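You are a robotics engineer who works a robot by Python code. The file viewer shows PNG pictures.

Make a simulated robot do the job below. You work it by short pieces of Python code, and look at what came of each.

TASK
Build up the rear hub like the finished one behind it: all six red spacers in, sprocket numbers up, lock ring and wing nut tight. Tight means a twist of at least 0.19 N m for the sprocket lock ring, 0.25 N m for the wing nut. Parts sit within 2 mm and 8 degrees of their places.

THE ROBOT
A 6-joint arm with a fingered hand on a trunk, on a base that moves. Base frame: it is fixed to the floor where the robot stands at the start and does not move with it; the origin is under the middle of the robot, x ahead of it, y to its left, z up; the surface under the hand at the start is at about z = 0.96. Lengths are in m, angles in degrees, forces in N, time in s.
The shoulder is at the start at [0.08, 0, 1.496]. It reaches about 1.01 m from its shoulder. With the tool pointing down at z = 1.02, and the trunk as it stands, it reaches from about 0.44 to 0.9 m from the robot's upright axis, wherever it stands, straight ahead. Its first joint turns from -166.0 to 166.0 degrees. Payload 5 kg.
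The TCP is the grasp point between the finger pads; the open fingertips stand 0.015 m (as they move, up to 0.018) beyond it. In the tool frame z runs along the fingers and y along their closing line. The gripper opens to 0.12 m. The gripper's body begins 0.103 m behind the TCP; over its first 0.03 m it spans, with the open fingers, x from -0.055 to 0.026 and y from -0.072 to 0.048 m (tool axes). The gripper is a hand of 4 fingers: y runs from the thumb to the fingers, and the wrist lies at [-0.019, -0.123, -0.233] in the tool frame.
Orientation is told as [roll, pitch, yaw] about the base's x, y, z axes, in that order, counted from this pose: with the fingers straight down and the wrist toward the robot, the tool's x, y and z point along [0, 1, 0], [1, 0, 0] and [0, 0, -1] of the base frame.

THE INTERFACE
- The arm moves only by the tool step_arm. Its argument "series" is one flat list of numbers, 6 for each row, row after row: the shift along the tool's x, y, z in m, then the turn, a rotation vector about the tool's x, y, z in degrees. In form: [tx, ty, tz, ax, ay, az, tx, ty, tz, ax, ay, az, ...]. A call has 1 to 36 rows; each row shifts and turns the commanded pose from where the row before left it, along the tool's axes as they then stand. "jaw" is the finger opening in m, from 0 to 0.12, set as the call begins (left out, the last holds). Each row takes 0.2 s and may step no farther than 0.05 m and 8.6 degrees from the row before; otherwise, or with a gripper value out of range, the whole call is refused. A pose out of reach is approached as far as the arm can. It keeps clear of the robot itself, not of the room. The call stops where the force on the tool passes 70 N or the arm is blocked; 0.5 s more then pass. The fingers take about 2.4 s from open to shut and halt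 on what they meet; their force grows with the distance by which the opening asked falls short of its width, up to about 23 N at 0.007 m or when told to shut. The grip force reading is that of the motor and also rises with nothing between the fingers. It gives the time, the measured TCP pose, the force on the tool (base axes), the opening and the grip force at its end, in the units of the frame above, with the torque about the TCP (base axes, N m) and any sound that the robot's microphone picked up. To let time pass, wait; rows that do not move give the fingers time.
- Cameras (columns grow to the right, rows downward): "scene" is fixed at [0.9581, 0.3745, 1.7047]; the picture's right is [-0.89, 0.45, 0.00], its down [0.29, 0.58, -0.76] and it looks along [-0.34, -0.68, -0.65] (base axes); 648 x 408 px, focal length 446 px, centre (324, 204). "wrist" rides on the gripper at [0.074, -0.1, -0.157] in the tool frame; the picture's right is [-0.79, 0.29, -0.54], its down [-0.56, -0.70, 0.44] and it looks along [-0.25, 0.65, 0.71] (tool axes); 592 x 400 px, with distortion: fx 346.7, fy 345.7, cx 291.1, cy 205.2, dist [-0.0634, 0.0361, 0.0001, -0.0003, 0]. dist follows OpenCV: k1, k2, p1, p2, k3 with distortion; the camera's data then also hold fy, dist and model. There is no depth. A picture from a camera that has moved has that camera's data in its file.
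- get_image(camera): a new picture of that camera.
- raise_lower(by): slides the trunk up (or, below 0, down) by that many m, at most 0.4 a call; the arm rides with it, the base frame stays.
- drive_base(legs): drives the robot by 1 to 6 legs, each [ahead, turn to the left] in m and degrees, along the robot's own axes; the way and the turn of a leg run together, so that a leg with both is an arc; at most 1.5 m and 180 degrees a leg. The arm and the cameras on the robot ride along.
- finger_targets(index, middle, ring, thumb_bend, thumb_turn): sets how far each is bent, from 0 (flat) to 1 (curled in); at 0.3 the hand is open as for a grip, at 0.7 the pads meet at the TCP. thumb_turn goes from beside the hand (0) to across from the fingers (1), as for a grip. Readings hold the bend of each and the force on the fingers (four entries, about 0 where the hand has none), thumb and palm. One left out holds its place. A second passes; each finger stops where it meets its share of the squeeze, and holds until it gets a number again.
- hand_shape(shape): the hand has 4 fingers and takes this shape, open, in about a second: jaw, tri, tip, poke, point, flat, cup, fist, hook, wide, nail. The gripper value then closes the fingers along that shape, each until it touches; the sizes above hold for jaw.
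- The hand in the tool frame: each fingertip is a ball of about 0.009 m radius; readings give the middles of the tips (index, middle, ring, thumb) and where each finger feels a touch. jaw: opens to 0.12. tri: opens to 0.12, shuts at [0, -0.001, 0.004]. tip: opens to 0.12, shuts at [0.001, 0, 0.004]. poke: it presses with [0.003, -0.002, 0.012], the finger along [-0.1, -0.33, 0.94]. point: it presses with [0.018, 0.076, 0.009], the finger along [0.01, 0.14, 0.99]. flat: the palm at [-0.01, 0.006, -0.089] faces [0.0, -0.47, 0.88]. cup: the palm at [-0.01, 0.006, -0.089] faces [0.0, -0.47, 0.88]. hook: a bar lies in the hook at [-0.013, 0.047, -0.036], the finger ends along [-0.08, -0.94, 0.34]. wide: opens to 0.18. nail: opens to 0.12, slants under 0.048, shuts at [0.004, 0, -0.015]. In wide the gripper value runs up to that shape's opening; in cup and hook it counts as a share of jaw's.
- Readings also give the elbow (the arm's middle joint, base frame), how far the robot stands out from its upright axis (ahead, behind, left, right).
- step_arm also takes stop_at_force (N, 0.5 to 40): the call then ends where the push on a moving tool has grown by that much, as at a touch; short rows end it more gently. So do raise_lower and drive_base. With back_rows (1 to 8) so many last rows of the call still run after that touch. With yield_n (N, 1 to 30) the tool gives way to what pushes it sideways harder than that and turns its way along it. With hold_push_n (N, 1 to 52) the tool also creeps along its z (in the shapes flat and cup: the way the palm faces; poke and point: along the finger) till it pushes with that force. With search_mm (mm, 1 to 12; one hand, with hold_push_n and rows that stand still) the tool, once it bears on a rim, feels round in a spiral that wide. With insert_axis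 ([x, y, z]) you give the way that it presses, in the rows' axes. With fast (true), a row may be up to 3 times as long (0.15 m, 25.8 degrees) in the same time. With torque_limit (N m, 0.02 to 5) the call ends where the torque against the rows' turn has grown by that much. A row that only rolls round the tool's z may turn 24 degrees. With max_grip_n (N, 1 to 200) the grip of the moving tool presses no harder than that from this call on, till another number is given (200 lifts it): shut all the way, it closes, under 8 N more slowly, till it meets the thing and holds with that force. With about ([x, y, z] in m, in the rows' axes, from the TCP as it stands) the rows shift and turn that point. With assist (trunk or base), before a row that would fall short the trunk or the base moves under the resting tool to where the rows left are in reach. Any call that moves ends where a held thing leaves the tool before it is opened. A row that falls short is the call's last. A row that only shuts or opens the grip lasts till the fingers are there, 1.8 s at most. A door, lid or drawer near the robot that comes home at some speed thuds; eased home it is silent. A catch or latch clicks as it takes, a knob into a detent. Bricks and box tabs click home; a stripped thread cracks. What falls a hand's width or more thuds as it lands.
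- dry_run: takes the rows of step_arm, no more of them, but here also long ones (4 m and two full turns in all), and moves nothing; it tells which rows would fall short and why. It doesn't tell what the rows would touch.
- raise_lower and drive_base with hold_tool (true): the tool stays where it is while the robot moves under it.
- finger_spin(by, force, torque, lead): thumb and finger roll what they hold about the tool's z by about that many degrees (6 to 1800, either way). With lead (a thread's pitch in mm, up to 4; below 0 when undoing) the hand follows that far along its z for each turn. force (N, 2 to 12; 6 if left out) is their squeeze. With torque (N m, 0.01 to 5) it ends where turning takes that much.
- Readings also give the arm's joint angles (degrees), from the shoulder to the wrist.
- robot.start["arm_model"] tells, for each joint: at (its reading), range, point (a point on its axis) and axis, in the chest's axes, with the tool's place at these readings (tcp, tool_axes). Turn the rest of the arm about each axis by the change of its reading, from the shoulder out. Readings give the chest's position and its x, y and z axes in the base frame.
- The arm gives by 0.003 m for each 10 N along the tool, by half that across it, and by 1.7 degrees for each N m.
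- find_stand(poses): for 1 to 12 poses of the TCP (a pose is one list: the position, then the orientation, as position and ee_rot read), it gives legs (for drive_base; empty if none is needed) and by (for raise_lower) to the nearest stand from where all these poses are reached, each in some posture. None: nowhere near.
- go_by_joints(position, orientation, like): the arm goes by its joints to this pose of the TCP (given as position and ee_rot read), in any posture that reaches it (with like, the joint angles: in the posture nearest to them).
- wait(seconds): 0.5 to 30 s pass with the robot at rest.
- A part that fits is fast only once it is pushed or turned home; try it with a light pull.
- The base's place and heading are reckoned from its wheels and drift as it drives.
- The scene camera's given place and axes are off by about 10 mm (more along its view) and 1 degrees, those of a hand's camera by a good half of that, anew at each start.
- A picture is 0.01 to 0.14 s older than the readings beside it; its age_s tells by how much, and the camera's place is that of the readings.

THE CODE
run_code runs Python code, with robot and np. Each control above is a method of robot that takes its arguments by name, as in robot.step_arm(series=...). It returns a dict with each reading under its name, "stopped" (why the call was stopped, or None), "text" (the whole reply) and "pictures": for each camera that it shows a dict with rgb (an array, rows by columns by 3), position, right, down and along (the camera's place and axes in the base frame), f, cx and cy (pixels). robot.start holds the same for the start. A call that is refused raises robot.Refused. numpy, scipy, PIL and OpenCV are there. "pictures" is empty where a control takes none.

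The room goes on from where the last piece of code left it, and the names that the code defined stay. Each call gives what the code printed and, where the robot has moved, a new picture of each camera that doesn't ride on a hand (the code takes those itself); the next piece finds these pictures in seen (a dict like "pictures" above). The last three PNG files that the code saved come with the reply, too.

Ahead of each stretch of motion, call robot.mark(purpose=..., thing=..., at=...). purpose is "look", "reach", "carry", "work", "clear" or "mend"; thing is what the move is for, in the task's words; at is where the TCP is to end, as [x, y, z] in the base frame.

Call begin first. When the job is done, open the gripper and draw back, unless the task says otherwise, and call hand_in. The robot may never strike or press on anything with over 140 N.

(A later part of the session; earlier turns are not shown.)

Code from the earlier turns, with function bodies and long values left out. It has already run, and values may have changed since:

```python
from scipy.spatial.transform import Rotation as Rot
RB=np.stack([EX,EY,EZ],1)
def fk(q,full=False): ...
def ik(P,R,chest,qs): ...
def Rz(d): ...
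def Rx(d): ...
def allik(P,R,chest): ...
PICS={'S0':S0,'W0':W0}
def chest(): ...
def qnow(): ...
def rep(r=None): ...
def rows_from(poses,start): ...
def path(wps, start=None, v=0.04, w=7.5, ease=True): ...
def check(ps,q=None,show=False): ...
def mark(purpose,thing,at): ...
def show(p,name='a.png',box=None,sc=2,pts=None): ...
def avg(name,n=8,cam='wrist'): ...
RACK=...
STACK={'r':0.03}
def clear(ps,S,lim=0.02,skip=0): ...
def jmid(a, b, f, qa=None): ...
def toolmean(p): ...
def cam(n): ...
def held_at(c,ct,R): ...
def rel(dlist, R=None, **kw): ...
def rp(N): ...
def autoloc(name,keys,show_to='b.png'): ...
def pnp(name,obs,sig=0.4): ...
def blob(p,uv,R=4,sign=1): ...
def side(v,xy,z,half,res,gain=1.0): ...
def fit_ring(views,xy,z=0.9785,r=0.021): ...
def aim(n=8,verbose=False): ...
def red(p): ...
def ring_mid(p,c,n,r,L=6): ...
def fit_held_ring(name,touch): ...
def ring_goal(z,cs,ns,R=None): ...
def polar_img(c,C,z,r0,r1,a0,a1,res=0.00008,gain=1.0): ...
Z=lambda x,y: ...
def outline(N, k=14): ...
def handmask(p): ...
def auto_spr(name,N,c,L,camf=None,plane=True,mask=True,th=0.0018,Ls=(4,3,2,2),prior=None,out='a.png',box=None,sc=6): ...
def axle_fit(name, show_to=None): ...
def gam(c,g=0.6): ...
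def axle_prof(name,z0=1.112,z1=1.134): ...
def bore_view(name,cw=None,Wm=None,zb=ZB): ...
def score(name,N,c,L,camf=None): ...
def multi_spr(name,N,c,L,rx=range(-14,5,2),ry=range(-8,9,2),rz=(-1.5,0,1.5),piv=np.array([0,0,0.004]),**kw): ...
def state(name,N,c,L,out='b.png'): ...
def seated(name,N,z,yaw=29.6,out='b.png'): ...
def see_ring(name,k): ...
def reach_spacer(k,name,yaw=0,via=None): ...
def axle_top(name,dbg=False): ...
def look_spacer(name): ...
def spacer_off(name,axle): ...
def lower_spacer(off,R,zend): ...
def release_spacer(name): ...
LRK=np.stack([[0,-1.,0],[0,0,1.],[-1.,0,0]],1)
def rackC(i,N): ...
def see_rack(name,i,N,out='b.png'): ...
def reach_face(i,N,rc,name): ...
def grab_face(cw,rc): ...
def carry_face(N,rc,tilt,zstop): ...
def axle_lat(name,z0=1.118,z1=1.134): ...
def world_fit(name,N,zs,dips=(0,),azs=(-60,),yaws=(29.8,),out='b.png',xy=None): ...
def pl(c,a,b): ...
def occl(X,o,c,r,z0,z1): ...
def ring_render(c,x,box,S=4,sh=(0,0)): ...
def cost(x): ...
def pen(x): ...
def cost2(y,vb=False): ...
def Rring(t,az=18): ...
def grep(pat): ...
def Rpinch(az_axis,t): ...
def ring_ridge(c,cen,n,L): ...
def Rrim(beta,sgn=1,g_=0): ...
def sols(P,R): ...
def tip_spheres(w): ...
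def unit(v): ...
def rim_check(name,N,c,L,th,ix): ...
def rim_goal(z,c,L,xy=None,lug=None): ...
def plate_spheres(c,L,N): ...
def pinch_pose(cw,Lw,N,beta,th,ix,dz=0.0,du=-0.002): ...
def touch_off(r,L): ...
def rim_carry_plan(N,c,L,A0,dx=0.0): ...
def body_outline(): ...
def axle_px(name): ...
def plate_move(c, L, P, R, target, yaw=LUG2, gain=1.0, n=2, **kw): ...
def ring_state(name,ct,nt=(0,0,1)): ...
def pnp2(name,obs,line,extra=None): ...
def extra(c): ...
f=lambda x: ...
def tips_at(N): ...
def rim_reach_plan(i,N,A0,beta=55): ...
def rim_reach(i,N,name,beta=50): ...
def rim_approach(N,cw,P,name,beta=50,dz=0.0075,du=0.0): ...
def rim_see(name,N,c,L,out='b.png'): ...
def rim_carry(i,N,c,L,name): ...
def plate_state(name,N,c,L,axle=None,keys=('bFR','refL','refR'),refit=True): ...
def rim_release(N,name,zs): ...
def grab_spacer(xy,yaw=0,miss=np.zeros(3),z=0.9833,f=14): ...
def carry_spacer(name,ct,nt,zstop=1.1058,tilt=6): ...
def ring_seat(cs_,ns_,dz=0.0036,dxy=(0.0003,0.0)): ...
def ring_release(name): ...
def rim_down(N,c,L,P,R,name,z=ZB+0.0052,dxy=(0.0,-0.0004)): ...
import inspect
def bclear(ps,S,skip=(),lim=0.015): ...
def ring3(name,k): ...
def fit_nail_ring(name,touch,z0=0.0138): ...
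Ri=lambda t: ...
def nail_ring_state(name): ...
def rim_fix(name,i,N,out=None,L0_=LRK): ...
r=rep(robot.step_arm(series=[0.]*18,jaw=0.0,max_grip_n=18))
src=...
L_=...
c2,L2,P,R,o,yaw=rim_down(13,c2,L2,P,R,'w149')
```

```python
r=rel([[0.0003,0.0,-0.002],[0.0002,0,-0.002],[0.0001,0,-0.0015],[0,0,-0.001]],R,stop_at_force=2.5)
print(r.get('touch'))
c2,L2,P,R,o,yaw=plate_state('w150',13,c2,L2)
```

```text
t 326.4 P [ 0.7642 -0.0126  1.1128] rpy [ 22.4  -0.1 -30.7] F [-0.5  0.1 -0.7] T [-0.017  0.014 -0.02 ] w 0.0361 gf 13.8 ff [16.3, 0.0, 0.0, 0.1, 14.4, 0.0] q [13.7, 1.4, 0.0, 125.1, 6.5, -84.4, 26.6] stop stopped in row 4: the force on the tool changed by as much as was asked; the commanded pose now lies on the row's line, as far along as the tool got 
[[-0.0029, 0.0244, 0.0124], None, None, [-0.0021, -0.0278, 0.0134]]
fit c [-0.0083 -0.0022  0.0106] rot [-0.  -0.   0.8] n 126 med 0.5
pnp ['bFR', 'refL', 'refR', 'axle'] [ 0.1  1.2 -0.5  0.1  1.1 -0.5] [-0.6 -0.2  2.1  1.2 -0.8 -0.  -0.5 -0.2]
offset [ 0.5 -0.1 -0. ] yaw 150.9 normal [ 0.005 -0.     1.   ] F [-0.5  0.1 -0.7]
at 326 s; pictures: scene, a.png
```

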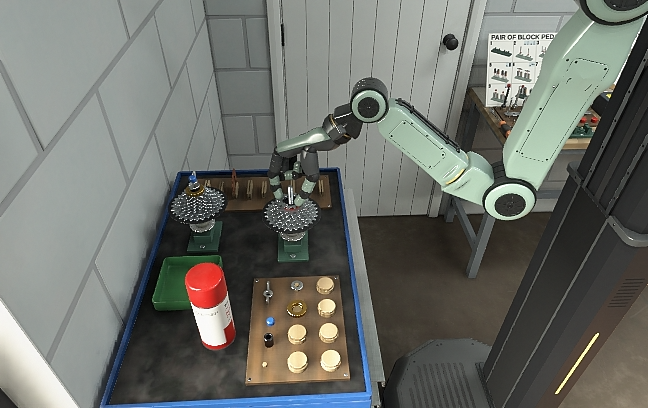

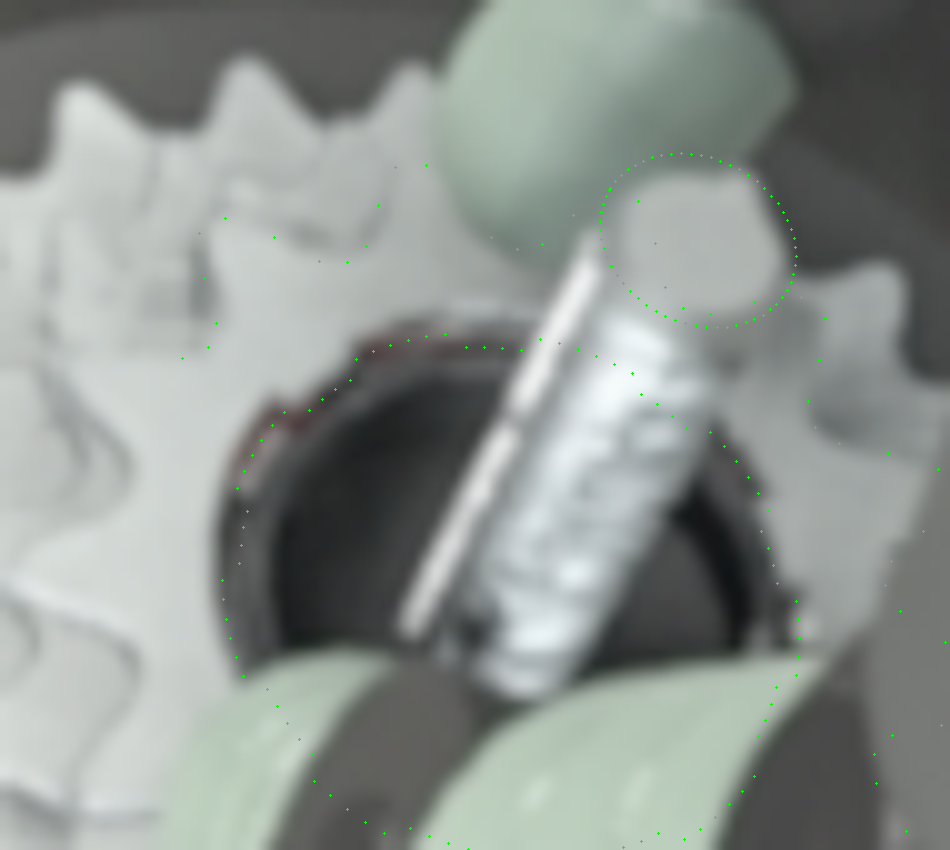

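```python
r=rel([[-0.0003,-0.0001,-0.0002],[-0.0003,-0.0001,-0.0003],[0,0,-0.0004],[0,0,-0.0004],[0,0,0]],R,stop_at_force=3)
print(r.get('touch'))
c2,L2,P,R,o,yaw=plate_state('w151',13,c2,L2)
```

```text
t 327.6 P [ 0.7649 -0.0127  1.113 ] rpy [ 22.4  -0.2 -30.7] F [-0.5  0.4 -0.1] T [-0.021  0.023  0.03 ] w 0.0373 gf 10.1 ff [13.4, 0.0, 0.0, 0.0, 10.8, 0.0] q [13.7, 1.2, 0.0, 125.2, 6.5, -84.3, 26.6] stop None 
[[-0.0033, 0.0254, 0.0126], None, None, [-0.0024, -0.0277, 0.0128]]
fit c [-0.0081 -0.0019  0.0106] rot [-0. -0.  0.] n 127 med 0.56
pnp ['bFR', 'refL', 'refR', 'axle'] [-0.7  0.6 -0.7  0.2  1.  -0.2] [-0.7  0.   2.2  1.1 -1.  -0.2 -0.2  0.1]
offset [ 0.  -0.   0.3] yaw 151.0 normal [ 0.005 -0.     1.   ] F [-0.5  0.4 -0.1]
at 328 s; pictures: scene, a.png
```

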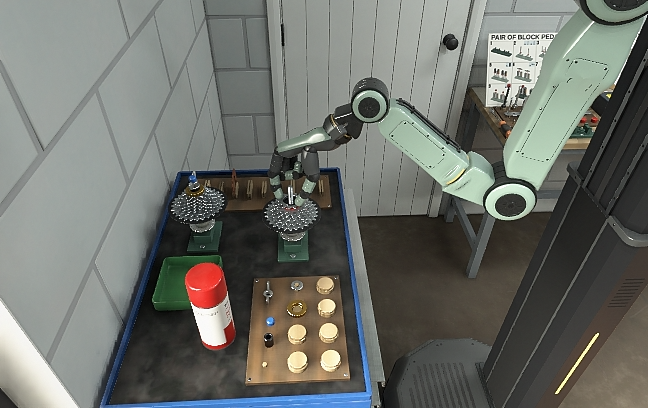

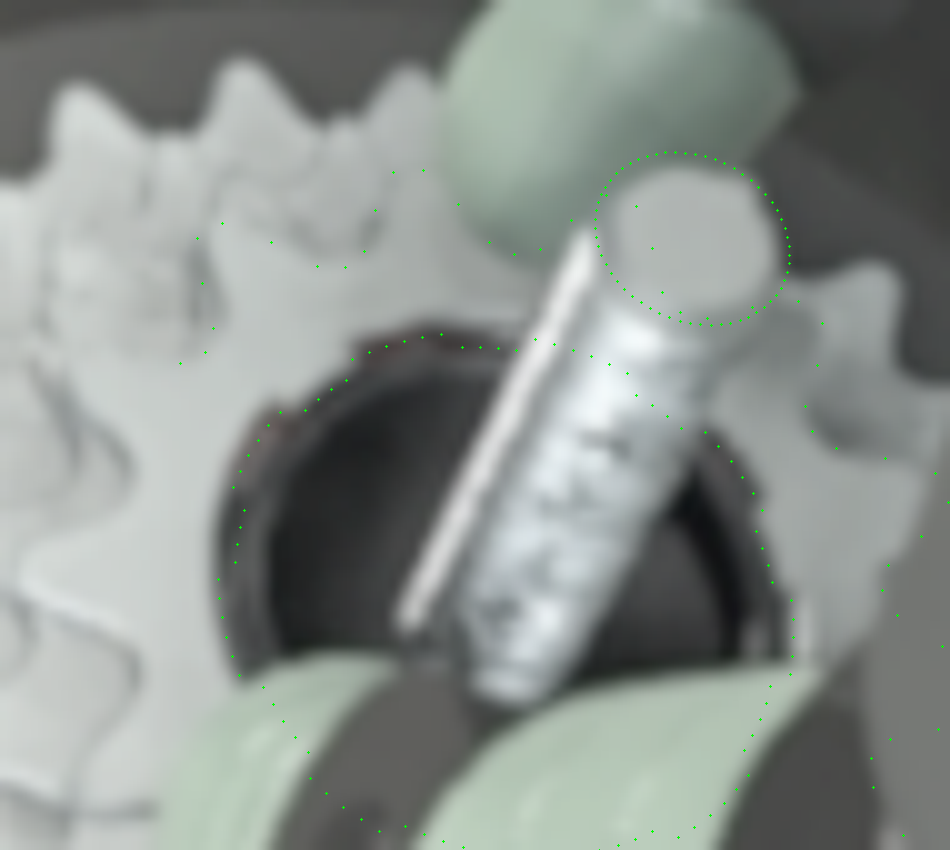

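```python
A0=aim();print('aim-now',(A0[0]-P)*1000)
cw_=A0[0]+A0[1]@c2;R1=Rz(-1.0)@A0[1];ps=[held_at(cw_+[-0.0002,-0.0001,-0.0002],c2,Rz(-0.5)@A0[1]),held_at(cw_+[-0.0004,-0.0002,-0.0006],c2,R1),held_at(cw_+[-0.0004,-0.0002,-0.0012],c2,R1),held_at(cw_+[-0.0004,-0.0002,-0.0018],c2,R1)]
r=rep(robot.step_arm(series=rows_from(ps,A0)+[0.]*6,stop_at_force=3));print(r.get('touch'))
c2,L2,P,R,o,yaw=plate_state('w152',13,c2,L2)
```

```text
aim-now [-0.0352 -0.472   0.1401]
t 328.9 P [ 0.764  -0.0121  1.1117] rpy [ 22.4  -0.1 -31.6] F [ 0.5  0.3 -1.6] T [0.009 0.004 0.   ] w 0.0377 gf 10.0 ff [13.8, 0.0, 0.0, 0.1, 11.0, 0.1] q [13.4, 0.9, 0.0, 125.2, 5.8, -83.9, 27.5] stop None 
[[-0.0033, 0.0249, 0.0131], None, None, [-0.0022, -0.0264, 0.0128]]
fit c [-0.0081 -0.0018  0.0106] rot [-0.  -0.  -0.4] n 131 med 0.5
pnp ['bFR', 'refL', 'refR', 'axle'] [ 0.8  1.1 -0.4 -0.7  1.9 -0.4] [-0.1  0.3  2.   1.1 -0.7 -0.1 -0.9 -0.7]
offset [-0.3  0.1 -1.1] yaw 149.6 normal [ 0.006 -0.002  1.   ] F [ 0.5  0.3 -1.6]
at 329 s; pictures: scene, a.png
```

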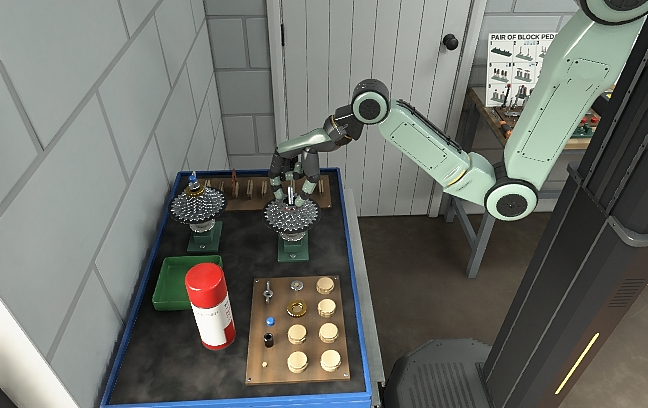

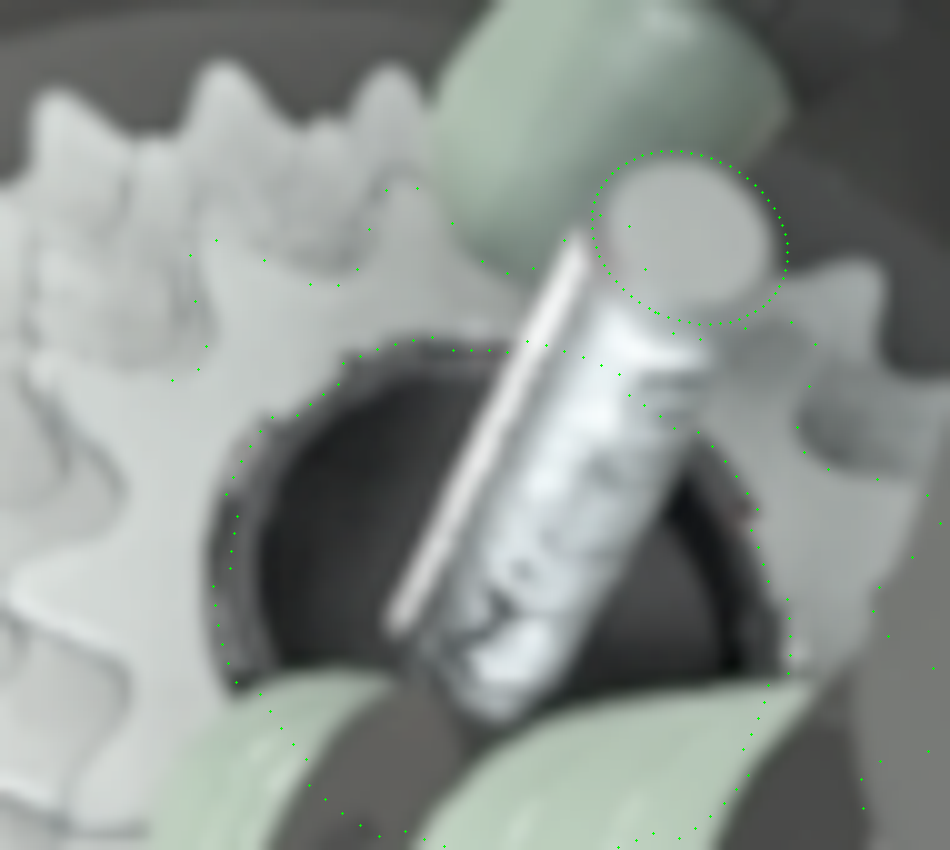

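```python
r=rel([[0.0001,0,-0.0015],[0.0001,0,-0.0015],[0,0,-0.001],[0,0,-0.001],[0,0,-0.001]],R,stop_at_force=3.5)
print(r.get('touch'))
c2,L2,P,R,o,yaw=plate_state('w153',13,c2,L2)
```

```text
t 330.5 P [ 0.765  -0.0127  1.107 ] rpy [ 22.6  -0.2 -31.6] F [1.  1.2 2.2] T [ 0.012 -0.027  0.03 ] w 0.0378 gf 13.6 ff [17.5, 0.0, 0.1, 0.0, 15.1, 0.1] q [13.5, 0.7, 0.0, 124.7, 5.9, -83.2, 27.3] stop stopped in row 5: the force on the tool changed by as much as was asked; the commanded pose now lies on the row's line, as far along as the tool got 
[[-0.0027, 0.0253, 0.0117], None, None, [-0.0013, -0.0275, 0.0133]]
fit c [-0.0083 -0.002   0.0106] rot [-0.  -0.  -0.1] n 135 med 0.48
pnp ['bFR', 'refL', 'refR', 'axle'] [ 0.1  1.6 -0.6  0.1  2.   0.3] [-0.4  0.3  1.7  1.2 -1.4 -0.  -0.5 -0.4]
offset [ 0.  -0.5 -5.5] yaw 149.6 normal [ 0.005 -0.003  1.   ] F [1.  1.2 2.2]
at 331 s; pictures: scene, a.png
```

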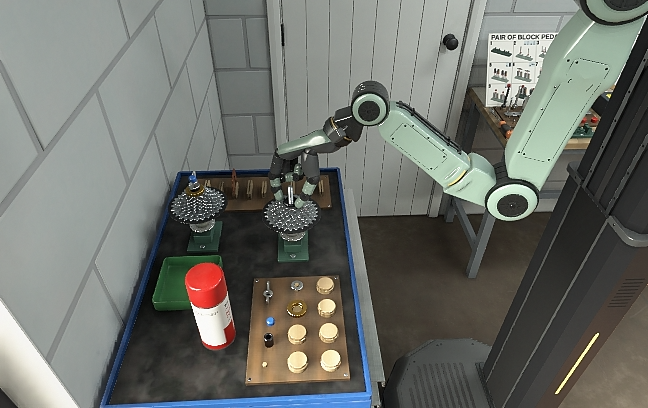

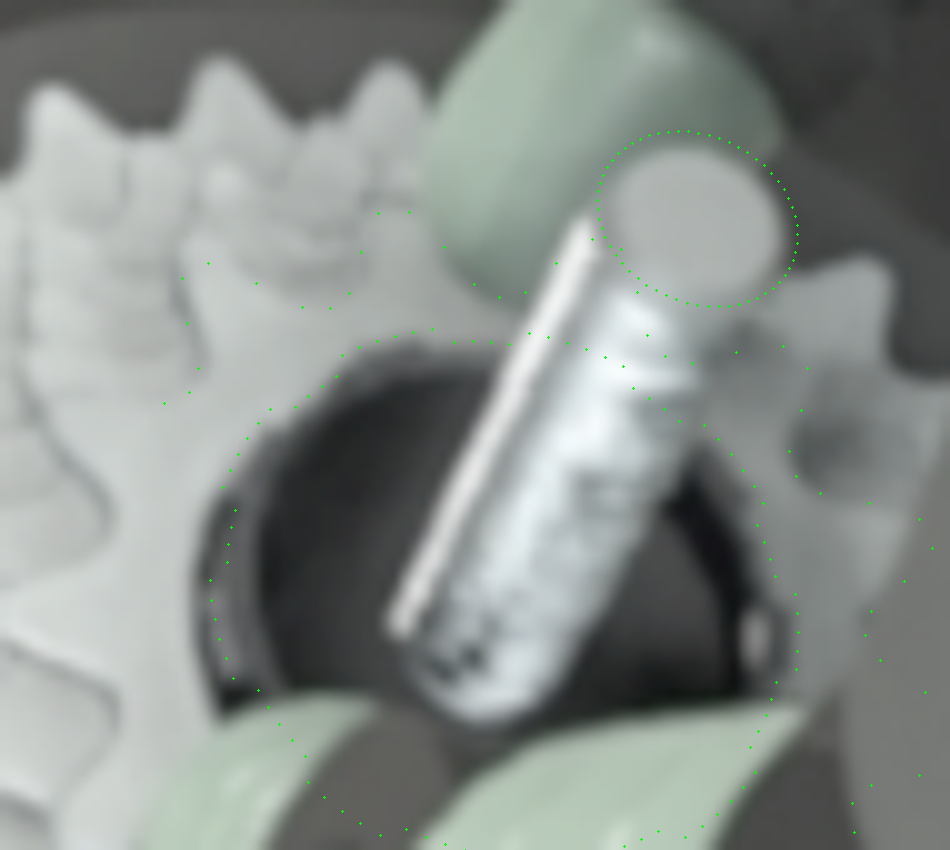

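```python
rim_release(13,'w154',1.096)
STACK['discs'].append((0.029,1.0972))
show(gam(cam('w154'),0.9),'a.png',(180,200,340,360),6)
RACK.pop(3,None)
for b in (52,58):
    ps,G=rim_reach_plan(1,11,aim(),b);check(ps+[G]);clear(ps+[G],tip_spheres(2*rp(11)+0.003),0.03)
print(rackC(1,11))
```

```text
rows 6 margin [151.  67.  18. 152.  12. 144.] err 0.0 maxstep [4. 3. 2. 7. 7. 3.] end [   4.   11.  129.  -12. -103.   22.]
clear {'hub': (0.013, 0)}
t 332.8 P [ 0.7581 -0.0104  1.1649] rpy [  5.5  -0.2 -30.6] F [-0.5 -0.4  0.9] T [-0.023 -0.021  0.   ] w 0.0452 gf 0.0 ff [0.1, 0.1, 0.0, 0.1, 0.1, 0.0] q [4.0, 10.3, 0.0, 129.0, -11.9, -103.2, 21.9] stop None 
pnp ['bFR', 'refL', 'axle'] [-0.3 -0.   0.1  0.6  2.6  0.1] [-1.5  0.4  0.8  1.7  0.5 -0.8]
fit c [ 0.7623 -0.0163  1.0912] rot [-0.2 -0.3 -0.2] n 187 med 0.39
off [ 0.0011 -0.0024] z 1.0912 yaw 150.9 dip 1.6 toward 121
rows 24 margin [108.  77.  19. 100.   0.  17.] err 0.0 maxstep [ 3.  2.  5.  5.  2. 11.] end [  54.   13.   81.   61. -100. -155.]
clear {'table': (0.0124, 23), 'hub': (0.0245, 0), 's1': (-0.0009, 23)}
rows 24 margin [107.  75.  19.  96.   1.  11.] err 0.0 maxstep [ 3.  2.  6.  5.  3. 12.] end [  56.   12.   80.   65.  -98. -161.]
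clear {'table': (0.0122, 23), 'hub': (0.0245, 0), 's1': (-0.0009, 23)}
[ 0.7258 -0.2137  0.9909]
at 333 s; pictures: scene, b.png, a.png
```

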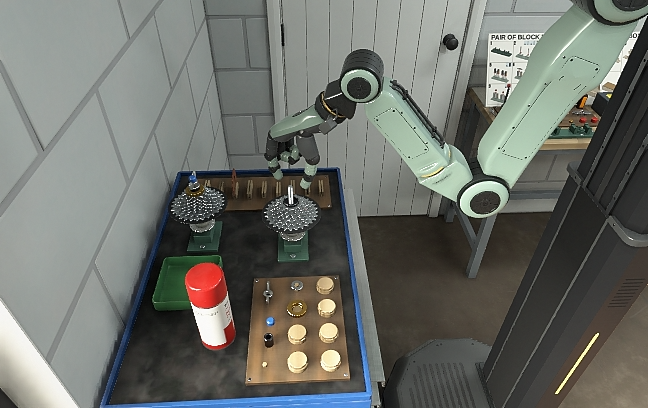

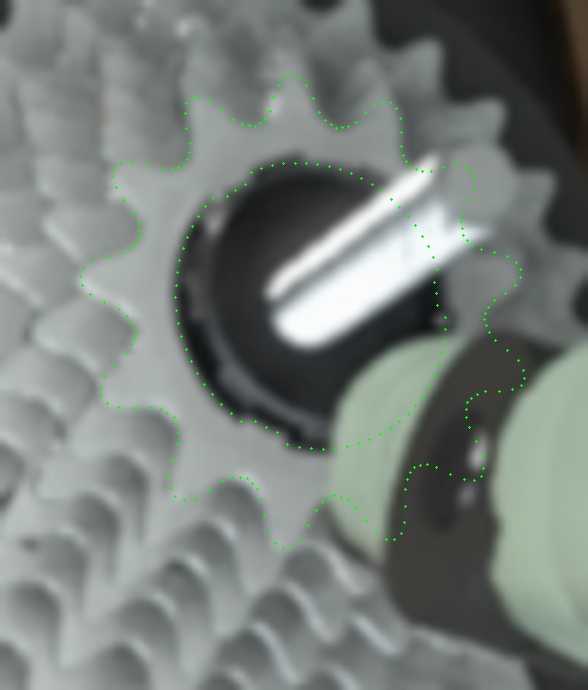

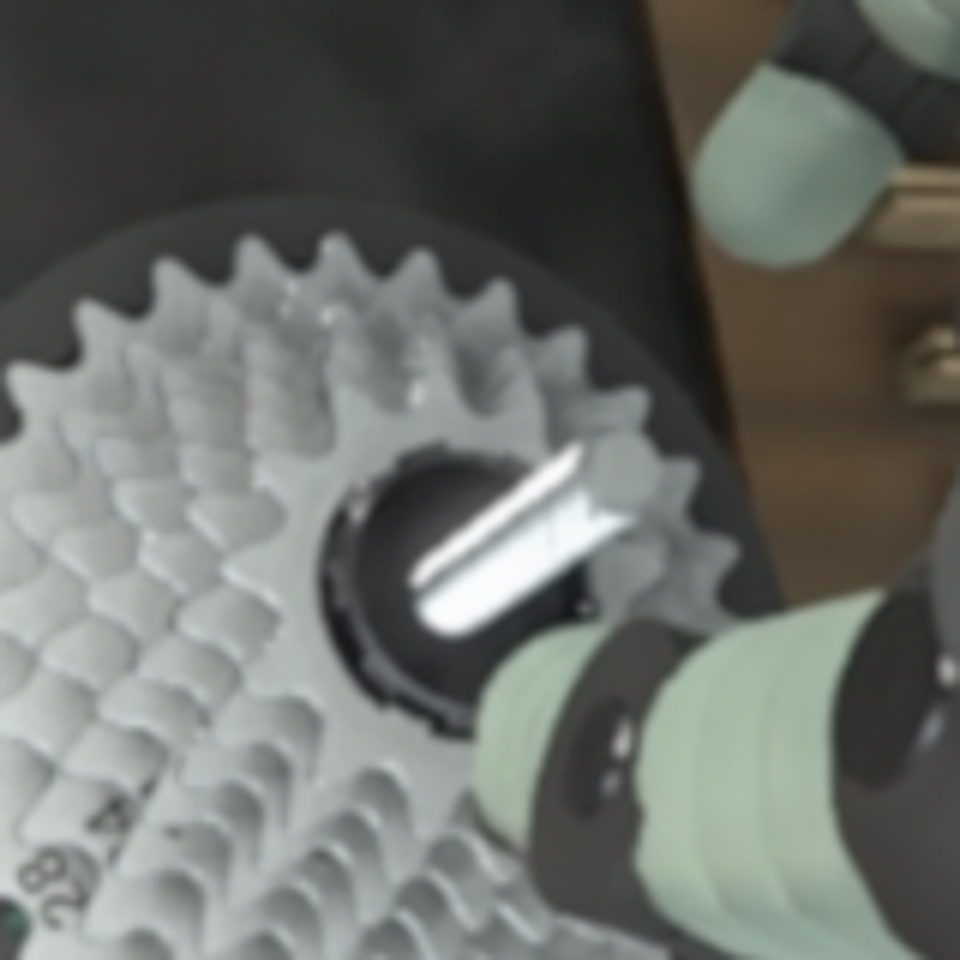

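```python
for n in ('w141','w142'):
    c=cam(n);C=rackC(1,11)+[-0.001,0.0005,0.0003];one=score(n,11,C,LRK,camf=c)
    best=max(((one(C+[dx,dy,dz],LRK@Rz(g_)),dx,dy,dz,g_) for dx in np.arange(-0.003,0.0031,0.001) for dy in np.arange(-0.003,0.0031,0.001) for dz in (-0.001,0,0.001,0.002) for g_ in (-4,-2,0,2,4)))
    print(best)
    cw,Lw=auto_spr(n,11,C+best[1:4],LRK@Rz(best[4]),camf=c,plane=False,Ls=(3,2,2),prior=lambda c_,L:np.r_[(LRK.T@L[:,2])[:2]/0.005],out='a.png' if n=='w141' else 'b.png',sc=8)
    print(cw-rackC(1,11),np.degrees(Rot.from_matrix(LRK.T@Lw).as_rotvec()).round(1))
```

```text
(np.float64(45.36078073618725), np.float64(0.003), np.float64(-0.001), 0.002, 2)
fit c [ 0.7236 -0.2182  0.9954] rot [ 3.4 -2.   0.3] n 144 med 0.67
[-0.0022 -0.0045  0.0044] [ 3.4 -1.9  2.3]
(np.float64(46.17195300364191), np.float64(0.001), np.float64(0.0), 0.002, -4)
fit c [ 0.7273 -0.2115  0.9924] rot [ 0.3 -0.5  0.3] n 170 med 0.5
[0.0015 0.0022 0.0015] [ 0.3 -0.5 -3.7]
at 333 s; pictures: a.png, b.png
```

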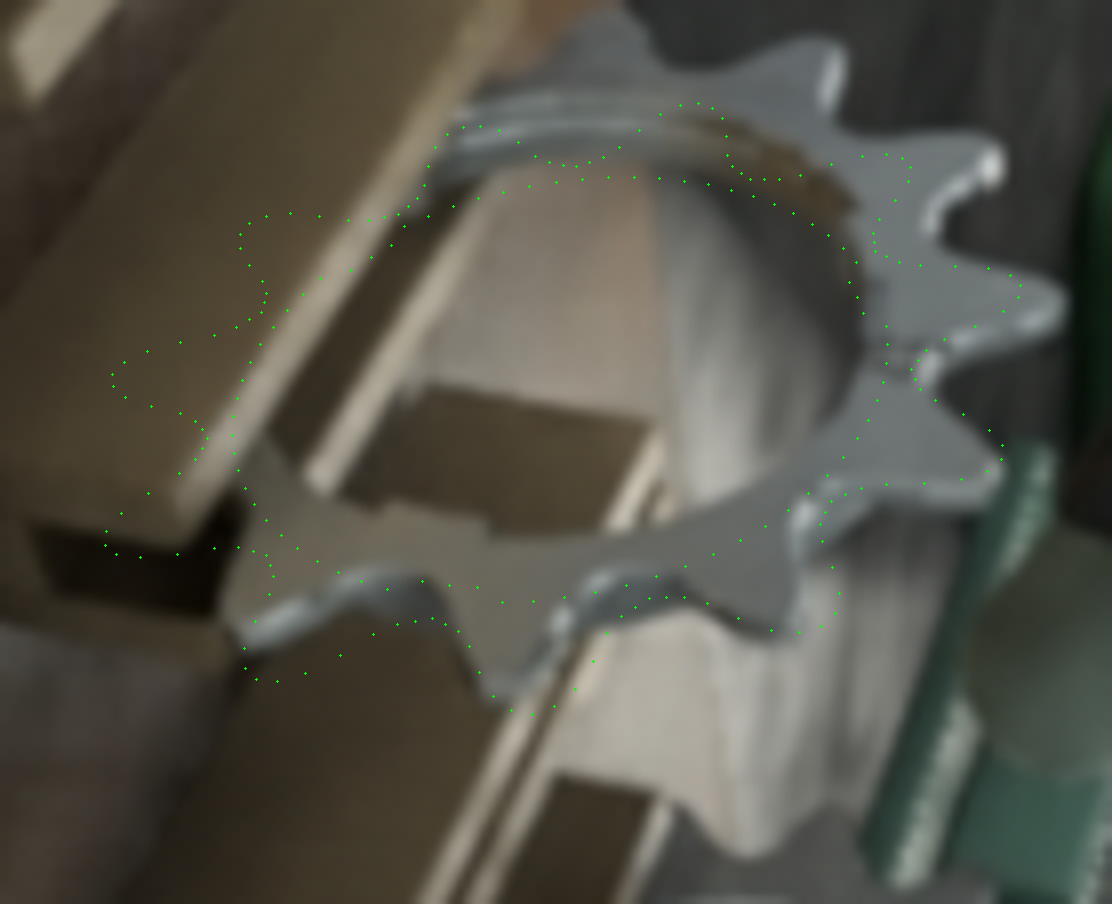

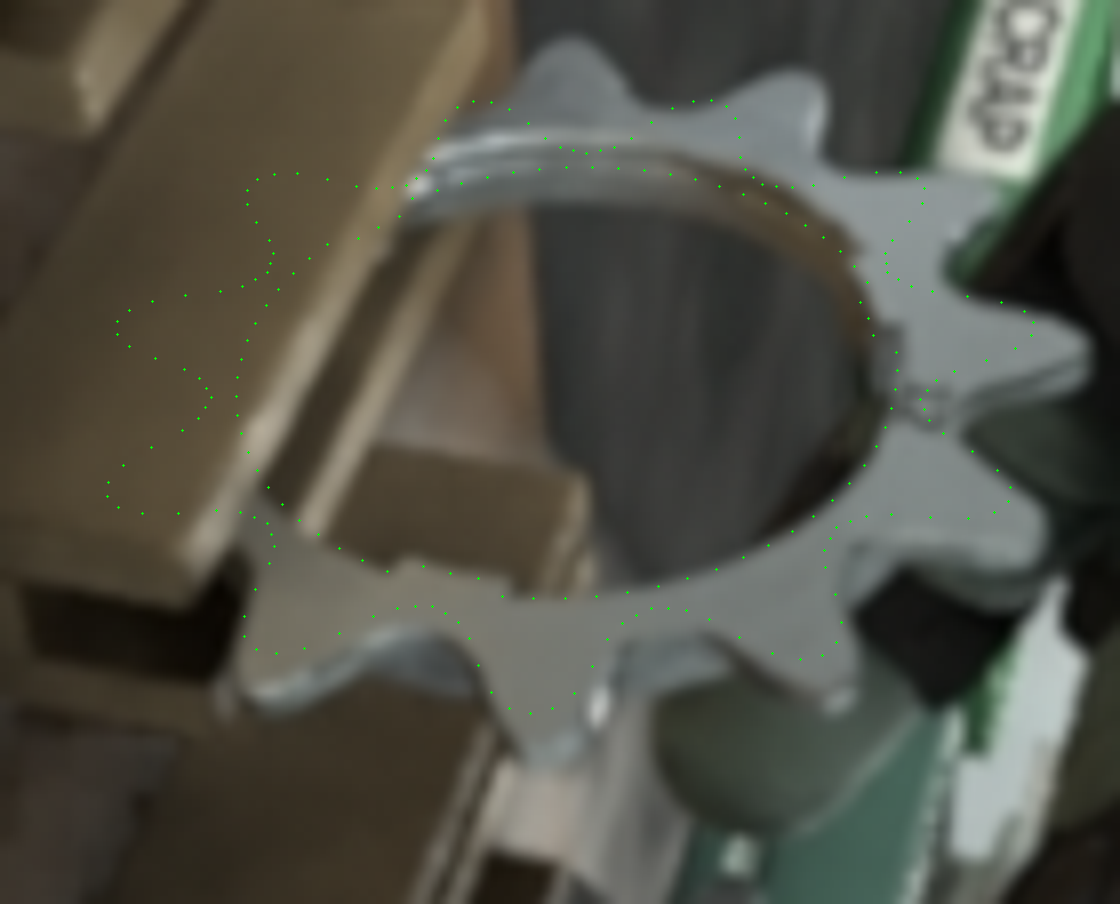

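```python
for n in ('w141','w142'):
    c=cam(n);C=rackC(1,12)+[-0.001,0.0005,0.0003];one=score(n,12,C,LRK,camf=c)
    best=max(((one(C+[dx,dy,dz],LRK@Rz(g_)),dx,dy,dz,g_) for dx in np.arange(-0.003,0.0031,0.001) for dy in np.arange(-0.003,0.0031,0.001) for dz in (-0.001,0,0.001,0.002) for g_ in (-4,-2,0,2,4)))
    print(best)
    cw,Lw=auto_spr(n,12,C+best[1:4],LRK@Rz(best[4]),camf=c,plane=False,Ls=(3,2,2),prior=lambda c_,L:np.r_[(LRK.T@L[:,2])[:2]/0.005],out='a.png' if n=='w141' else 'b.png',sc=8)
    print(cw-rackC(1,12),np.degrees(Rot.from_matrix(LRK.T@Lw).as_rotvec()).round(1))
```

```text
(np.float64(58.93432603362767), np.float64(-0.002), np.float64(-0.001), 0.001, 0)
fit c [ 0.7231 -0.2134  0.9938] rot [-0.8  0.7 -0.2] n 186 med 0.45
[-0.0027  0.0003  0.0009] [-0.8  0.7 -0.2]
(np.float64(63.206456390645634), np.float64(-0.001), np.float64(-0.001), 0, 0)
fit c [ 0.724  -0.2142  0.993 ] rot [-0.6  0.9 -0.4] n 173 med 0.33
[-0.0018 -0.0005  0.0001] [-0.6  0.9 -0.4]
at 333 s; pictures: a.png, b.png
```

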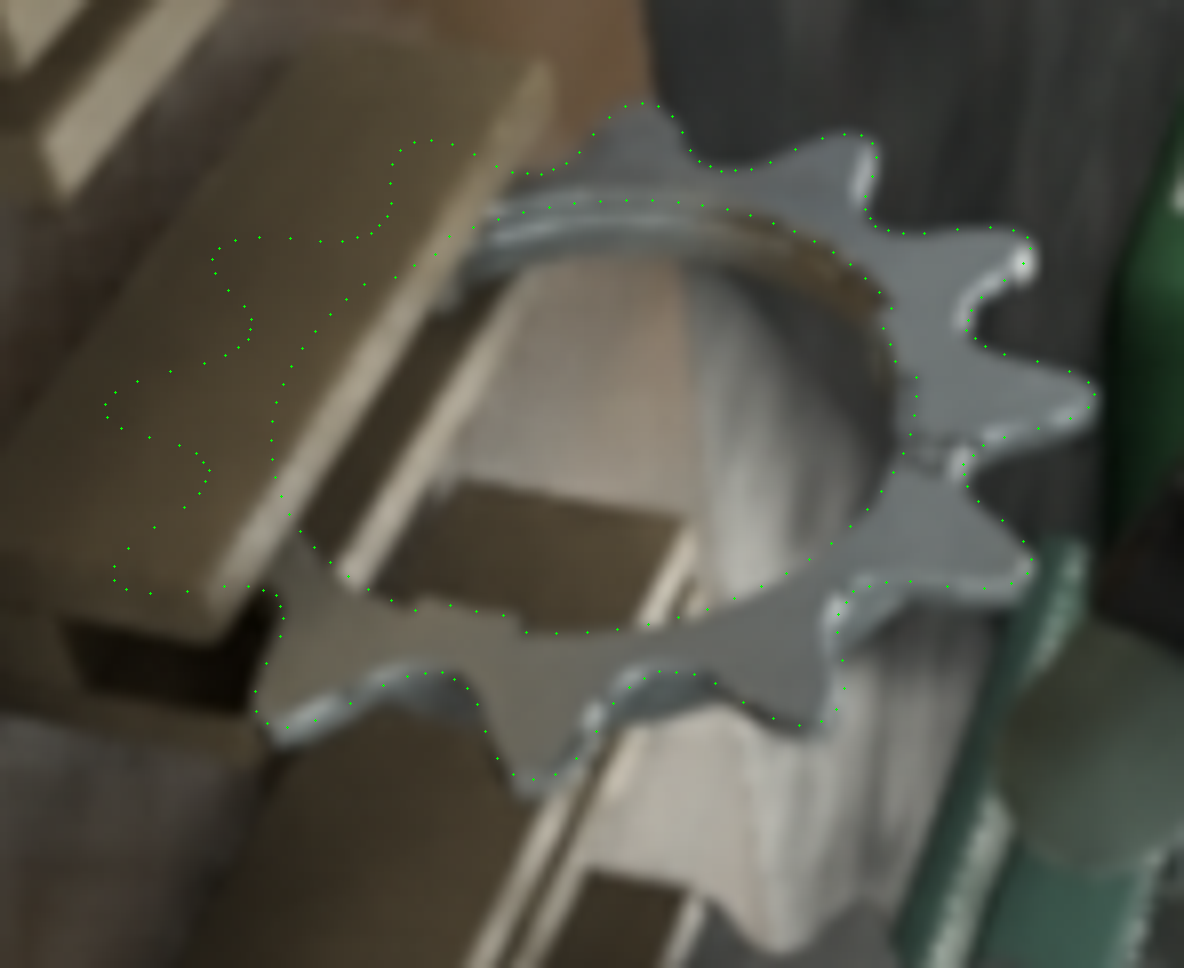

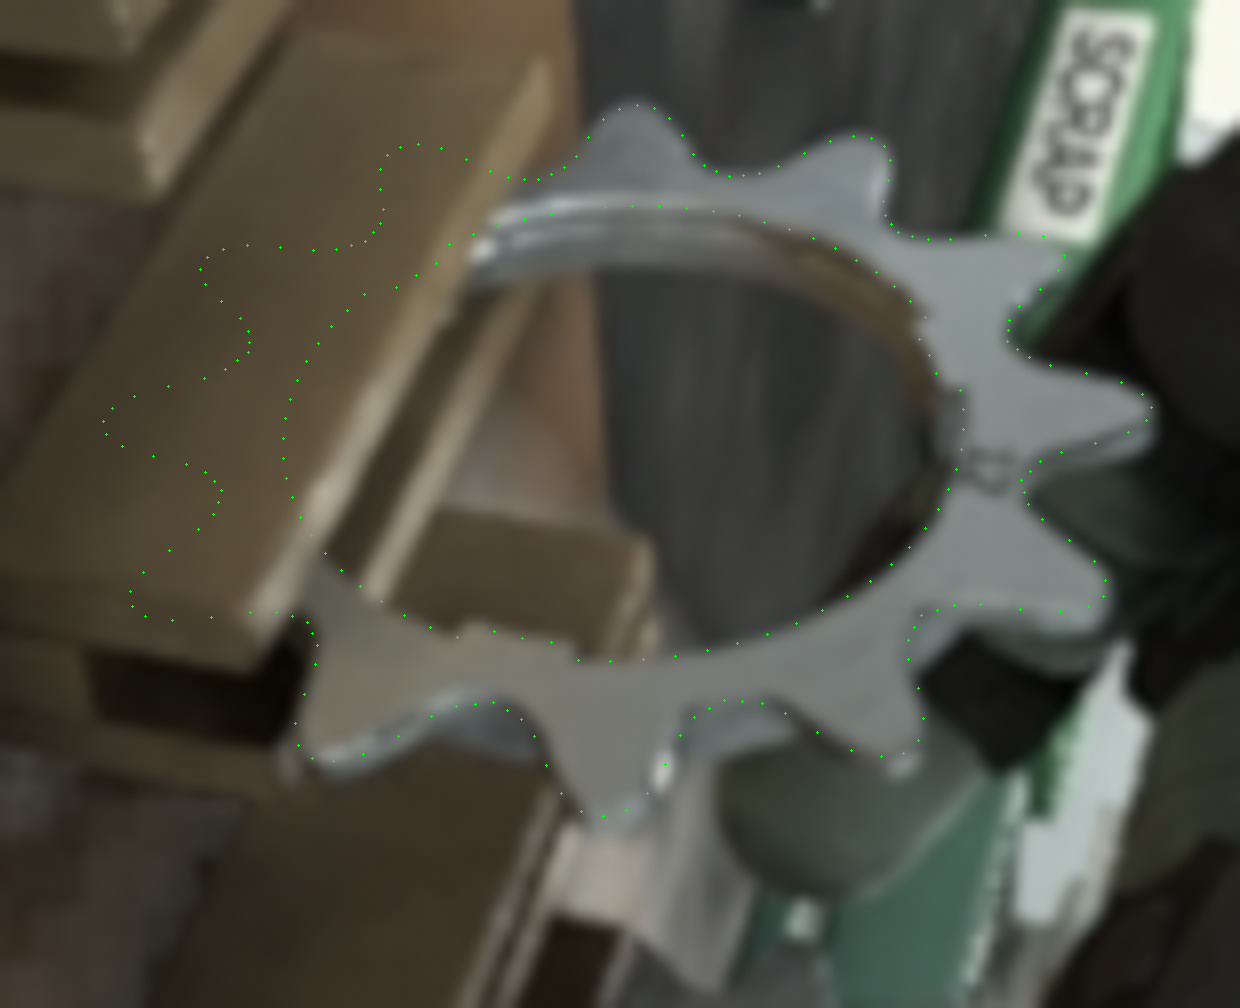

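```python
RACK[1]=(12,0.027)
C12=np.array([0.7243,-0.2133,0.9932]);A0=aim();N=12
G=pinch_pose(C12,LRK,N,52,*tips_at(N),dz=0.0075,du=0.0)
for hx,hz,f0,f1 in [(-0.018,0.07,0.3,0.68),(-0.012,0.055,0.3,0.68),(-0.012,0.055,0.2,0.6),(-0.010,0.05,0.35,0.75)]:
    end=(G[0]+[-0.004,0,0.016],G[1]);up=(G[0]+[hx,0.004,hz],G[1]);Rm=jmid(A0,up,[f0,f1]);d=up[0]-A0[0]
    wps=[(A0[0]+d*[0.2,0.3,0.04],Rm[0]),(A0[0]+d*[0.6,0.72,0.42],Rm[1]),up,end]
    ps=path(wps[:3],A0,v=0.04,w=8,ease=False);ps+=path([end],ps[-1],v=0.024)
    check(ps+[G],show=(hz==0.07));clear(ps+[G],tip_spheres(2*rp(N)+0.003),0.03)
```

```text
[[   7.   12.  128.   -7. -104.   14.    0.]
 [  10.   13.  127.   -3. -106.    6.    0.]
 [  12.   14.  126.    2. -107.   -2.    0.]
 [  14.   16.  124.    5. -109.  -10.    0.]
 [  16.   17.  122.    8. -111.  -18.    0.]
 [  18.   19.  120.   11. -113.  -25.    0.]
 [  21.   18.  120.   16. -112.  -33.    0.]
 [  24.   18.  119.   21. -111.  -41.    0.]
 [  27.   17.  118.   26. -111.  -49.    0.]
 [  30.   17.  117.   31. -111.  -58.    0.]
 [  33.   17.  115.   35. -111.  -66.    0.]
 [  36.   17.  112.   39. -112.  -75.    0.]
 [  38.   18.  110.   42. -113.  -84.    0.]
 [  41.   15.  110.   46. -110.  -93.    0.]
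 [  44.   14.  109.   50. -108. -102.    0.]
 [  47.   12.  107.   53. -107. -112.    0.]
 [  50.   11.  104.   57. -106. -123.    0.]
 [  53.   11.  100.   61. -106. -133.    0.]
 [  56.   11.   95.   64. -107. -144.    0.]
 [  56.   11.   93.   64. -106. -146.    0.]
 [  55.   12.   90.   63. -104. -149.    0.]
 [  55.   12.   86.   62. -102. -151.    0.]
 [  55.   12.   85.   62. -101. -152.    0.]
 [  54.   13.   82.   61. -100. -155.    0.]]
rows 24 margin [108.  77.  19. 100.   2.  17.] err 0.0 maxstep [ 3.  2.  5.  5.  2. 11.] end [  54.   13.   82.   61. -100. -155.]
clear {'table': (0.0142, 23), 'hub': (0.0265, 0), 's1': (0.0006, 23)}
rows 22 margin [109.  77.  19. 101.   2.  17.] err 0.0 maxstep [ 3.  2.  5.  5.  3. 11.] end [  54.   13.   82.   61. -100. -155.]
clear {'table': (0.0142, 21), 'hub': (0.0265, 0), 's1': (0.0006, 21)}
rows 22 margin [109.  77.  19. 101.   3.  17.] err 0.0 maxstep [ 3.  2.  5.  5.  3. 11.] end [  54.   13.   82.   61. -100. -155.]
clear {'table': (0.0142, 21), 'hub': (0.0281, 0), 's1': (0.0006, 21)}
rows 22 margin [109.  77.  19. 101.   1.  17.] err 0.0 maxstep [ 3.  2.  6.  5.  2. 12.] end [  54.   13.   82.   61. -100. -155.]
clear {'table': (0.0142, 21), 'hub': (0.0263, 0), 's1': (0.0006, 21)}
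at 333 s; pictures: scene
```

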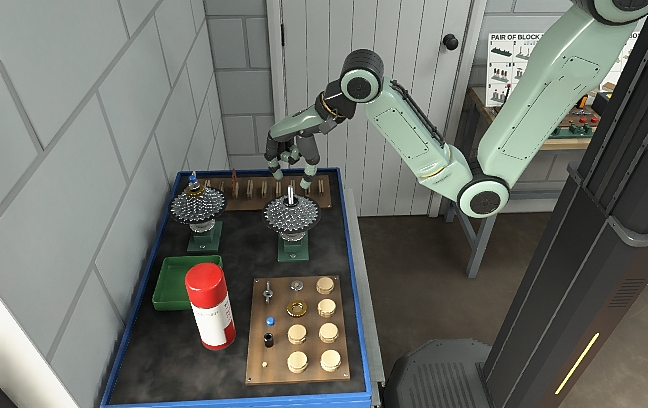

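```python
def jpath(a,b,n,lift=None):
    ch=chest();qa,_=ik(*a,ch,qnow());qb=min([o[0] for o in allik(*b,ch)],key=lambda q:np.abs(q-qa).sum()+1000*(q[4]>0))
    out=[]
    for t in np.arange(1,n+1)/n:
        p_,r_=fk(qa+(qb-qa)*t)[:2];out.append((ch[0]+ch[1]@p_+(0 if lift is None else np.array(lift)*np.sin(np.pi*t)),ch[1]@r_))
    out[-1]=b;return out
up=(G[0]+[-0.012,0.004,0.055],G[1]);end=(G[0]+[-0.004,0,0.016],G[1])
wps=jpath(A0,up,4);print([w[0].round(3) for w in wps])
ps=path(wps,A0,v=0.04,w=8.3,ease=False);ps+=path([end],ps[-1],v=0.024)
check(ps+[G]);clear(ps+[G],tip_spheres(2*rp(N)+0.003),0.03)
```

```text
[array([ 0.733, -0.064,  1.103]), array([ 0.713, -0.119,  1.06 ]), array([ 0.707, -0.166,  1.038]), array([ 0.702, -0.209,  1.051])]
rows 21 margin [109.  76.  19. 101.  10.  17.] err 0.0 maxstep [ 3.  1.  4.  5.  2. 10.] end [  54.   13.   82.   61. -100. -155.]
clear {'table': (0.0142, 20), 'hub': (-0.0052, 6), 's1': (0.0006, 20)}
at 333 s; pictures: none, as the robot has not moved
```

```python
for lift in ([0.02,0,0.05],[0.03,-0.005,0.055],[0.035,-0.01,0.05]):
    wps=jpath(A0,up,4,lift);print([w[0].round(3) for w in wps])
    ps=path(wps,A0,v=0.04,w=8.3,ease=False);ps+=path([end],ps[-1],v=0.024)
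    check(ps+[G]);clear(ps+[G],tip_spheres(2*rp(N)+0.003),0.03)
```

```text
[array([ 0.747, -0.064,  1.138]), array([ 0.733, -0.119,  1.11 ]), array([ 0.721, -0.166,  1.073]), array([ 0.702, -0.209,  1.051])]
rows 21 margin [109.  77.  19. 101.   5.  17.] err 0.0 maxstep [ 3.  1.  4.  5.  2. 11.] end [  54.   13.   82.   61. -100. -155.]
clear {'table': (0.0142, 20), 'hub': (0.0236, 0), 's1': (0.0006, 20)}
[array([ 0.754, -0.068,  1.142]), array([ 0.743, -0.124,  1.115]), array([ 0.728, -0.169,  1.077]), array([ 0.702, -0.209,  1.051])]
rows 21 margin [109.  77.  20. 101.   5.  17.] err 0.0 maxstep [ 3.  2.  4.  5.  2. 11.] end [  54.   13.   82.   61. -100. -155.]
clear {'table': (0.0142, 20), 'hub': (0.0246, 0), 's1': (0.0006, 20)}
[array([ 0.757, -0.072,  1.138]), array([ 0.748, -0.129,  1.11 ]), array([ 0.732, -0.173,  1.073]), array([ 0.702, -0.209,  1.051])]
rows 21 margin [109.  78.  20. 101.   6.  17.] err 0.0 maxstep [ 3.  2.  4.  5.  2. 10.] end [  54.   13.   82.   61. -100. -155.]
clear {'table': (0.0142, 20), 'hub': (0.0235, 0), 's1': (0.0006, 20)}
at 333 s; pictures: none, as the robot has not moved
```

```python
mark('reach','12-tooth sprocket',G[0])
r=rep(robot.step_arm(series=rows_from(ps,A0)+[0.]*6,jaw=round(2*rp(N)+0.004,4)));print(r['fingertips'])
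p=avg('w155',6);P,R=toolmean(p);print('miss',P-ps[-1][0]);show(gam(p,0.8),'c.png',None,2)
def rim_fix2(name,C,N,out=None):
    c=cam(name);P,R=toolmean(PICS[name]);T=np.array(PICS[name]['tips']);one=score(name,N,C,LRK,camf=c)
    best=max(((one(C+[0,dy,dz],LRK),dy,dz) for dz in np.arange(-0.002,0.0021,0.001) for dy in np.arange(-0.003,0.0031,0.001)))
    cw,Lw=auto_spr(name,N,C+[0,best[1],best[2]],LRK,camf=c,plane=False,Ls=(3,2,2),prior=lambda c_,L:np.r_[(LRK.T@L[:,2])[:2]/0.0005],out=out)
    print(name,'plate',cw,'vs nominal',((cw-C)*1000).round(1),'tcp',P)
    for nm,t in(('thumb',T[3]),('index',T[0])):
        l=Lw.T@(P+R@t-cw);print('  ',nm,'beyond rim %.1f  up %.1f  off-plane %.1f'%((np.hypot(*l[:2])-rp(N))*1000,l[1]*1000,(l[2]+0.0009)*1000),' nominal off-plane %.1f'%((C[0]+0.0009-(P+R@t)[0])*1000))
    return cw,Lw
cw,Lw=rim_fix2('w155',C12,12,'b.png')
```

```text
t 337.3 P [ 0.7089 -0.2142  1.0124] rpy [-52.2  -1.1  90.5] F [-0.1 -0.3 -0.2] T [-0.03   0.019 -0.04 ] w 0.0515 gf 0.0 ff [0.0, 0.0, 0.1, 0.1, 0.1, 0.0] q [54.8, 12.1, 0.0, 84.9, 62.1, -101.3, -152.4] stop None 
[[-0.0001, 0.0359, 0.0052], [-0.0107, -0.0041, -0.0559], [-0.0328, -0.009, -0.0645], [-0.0002, -0.0358, 0.0043]]
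miss [-0.0025  0.0006  0.0008]
fit c [ 0.7224 -0.2142  0.9941] rot [ 0.  -0.   0.2] n 166 med 0.5
w155 plate [ 0.7224 -0.2142  0.9941] vs nominal [-1.9 -0.9  0.9] tcp [ 0.7077 -0.2128  1.0129]
   thumb beyond rim 13.2  up 15.6  off-plane 11.7  nominal off-plane 13.7
   index beyond rim 16.2  up 16.4  off-plane 11.7  nominal off-plane 13.6
at 337 s; pictures: scene, c.png, b.png
```

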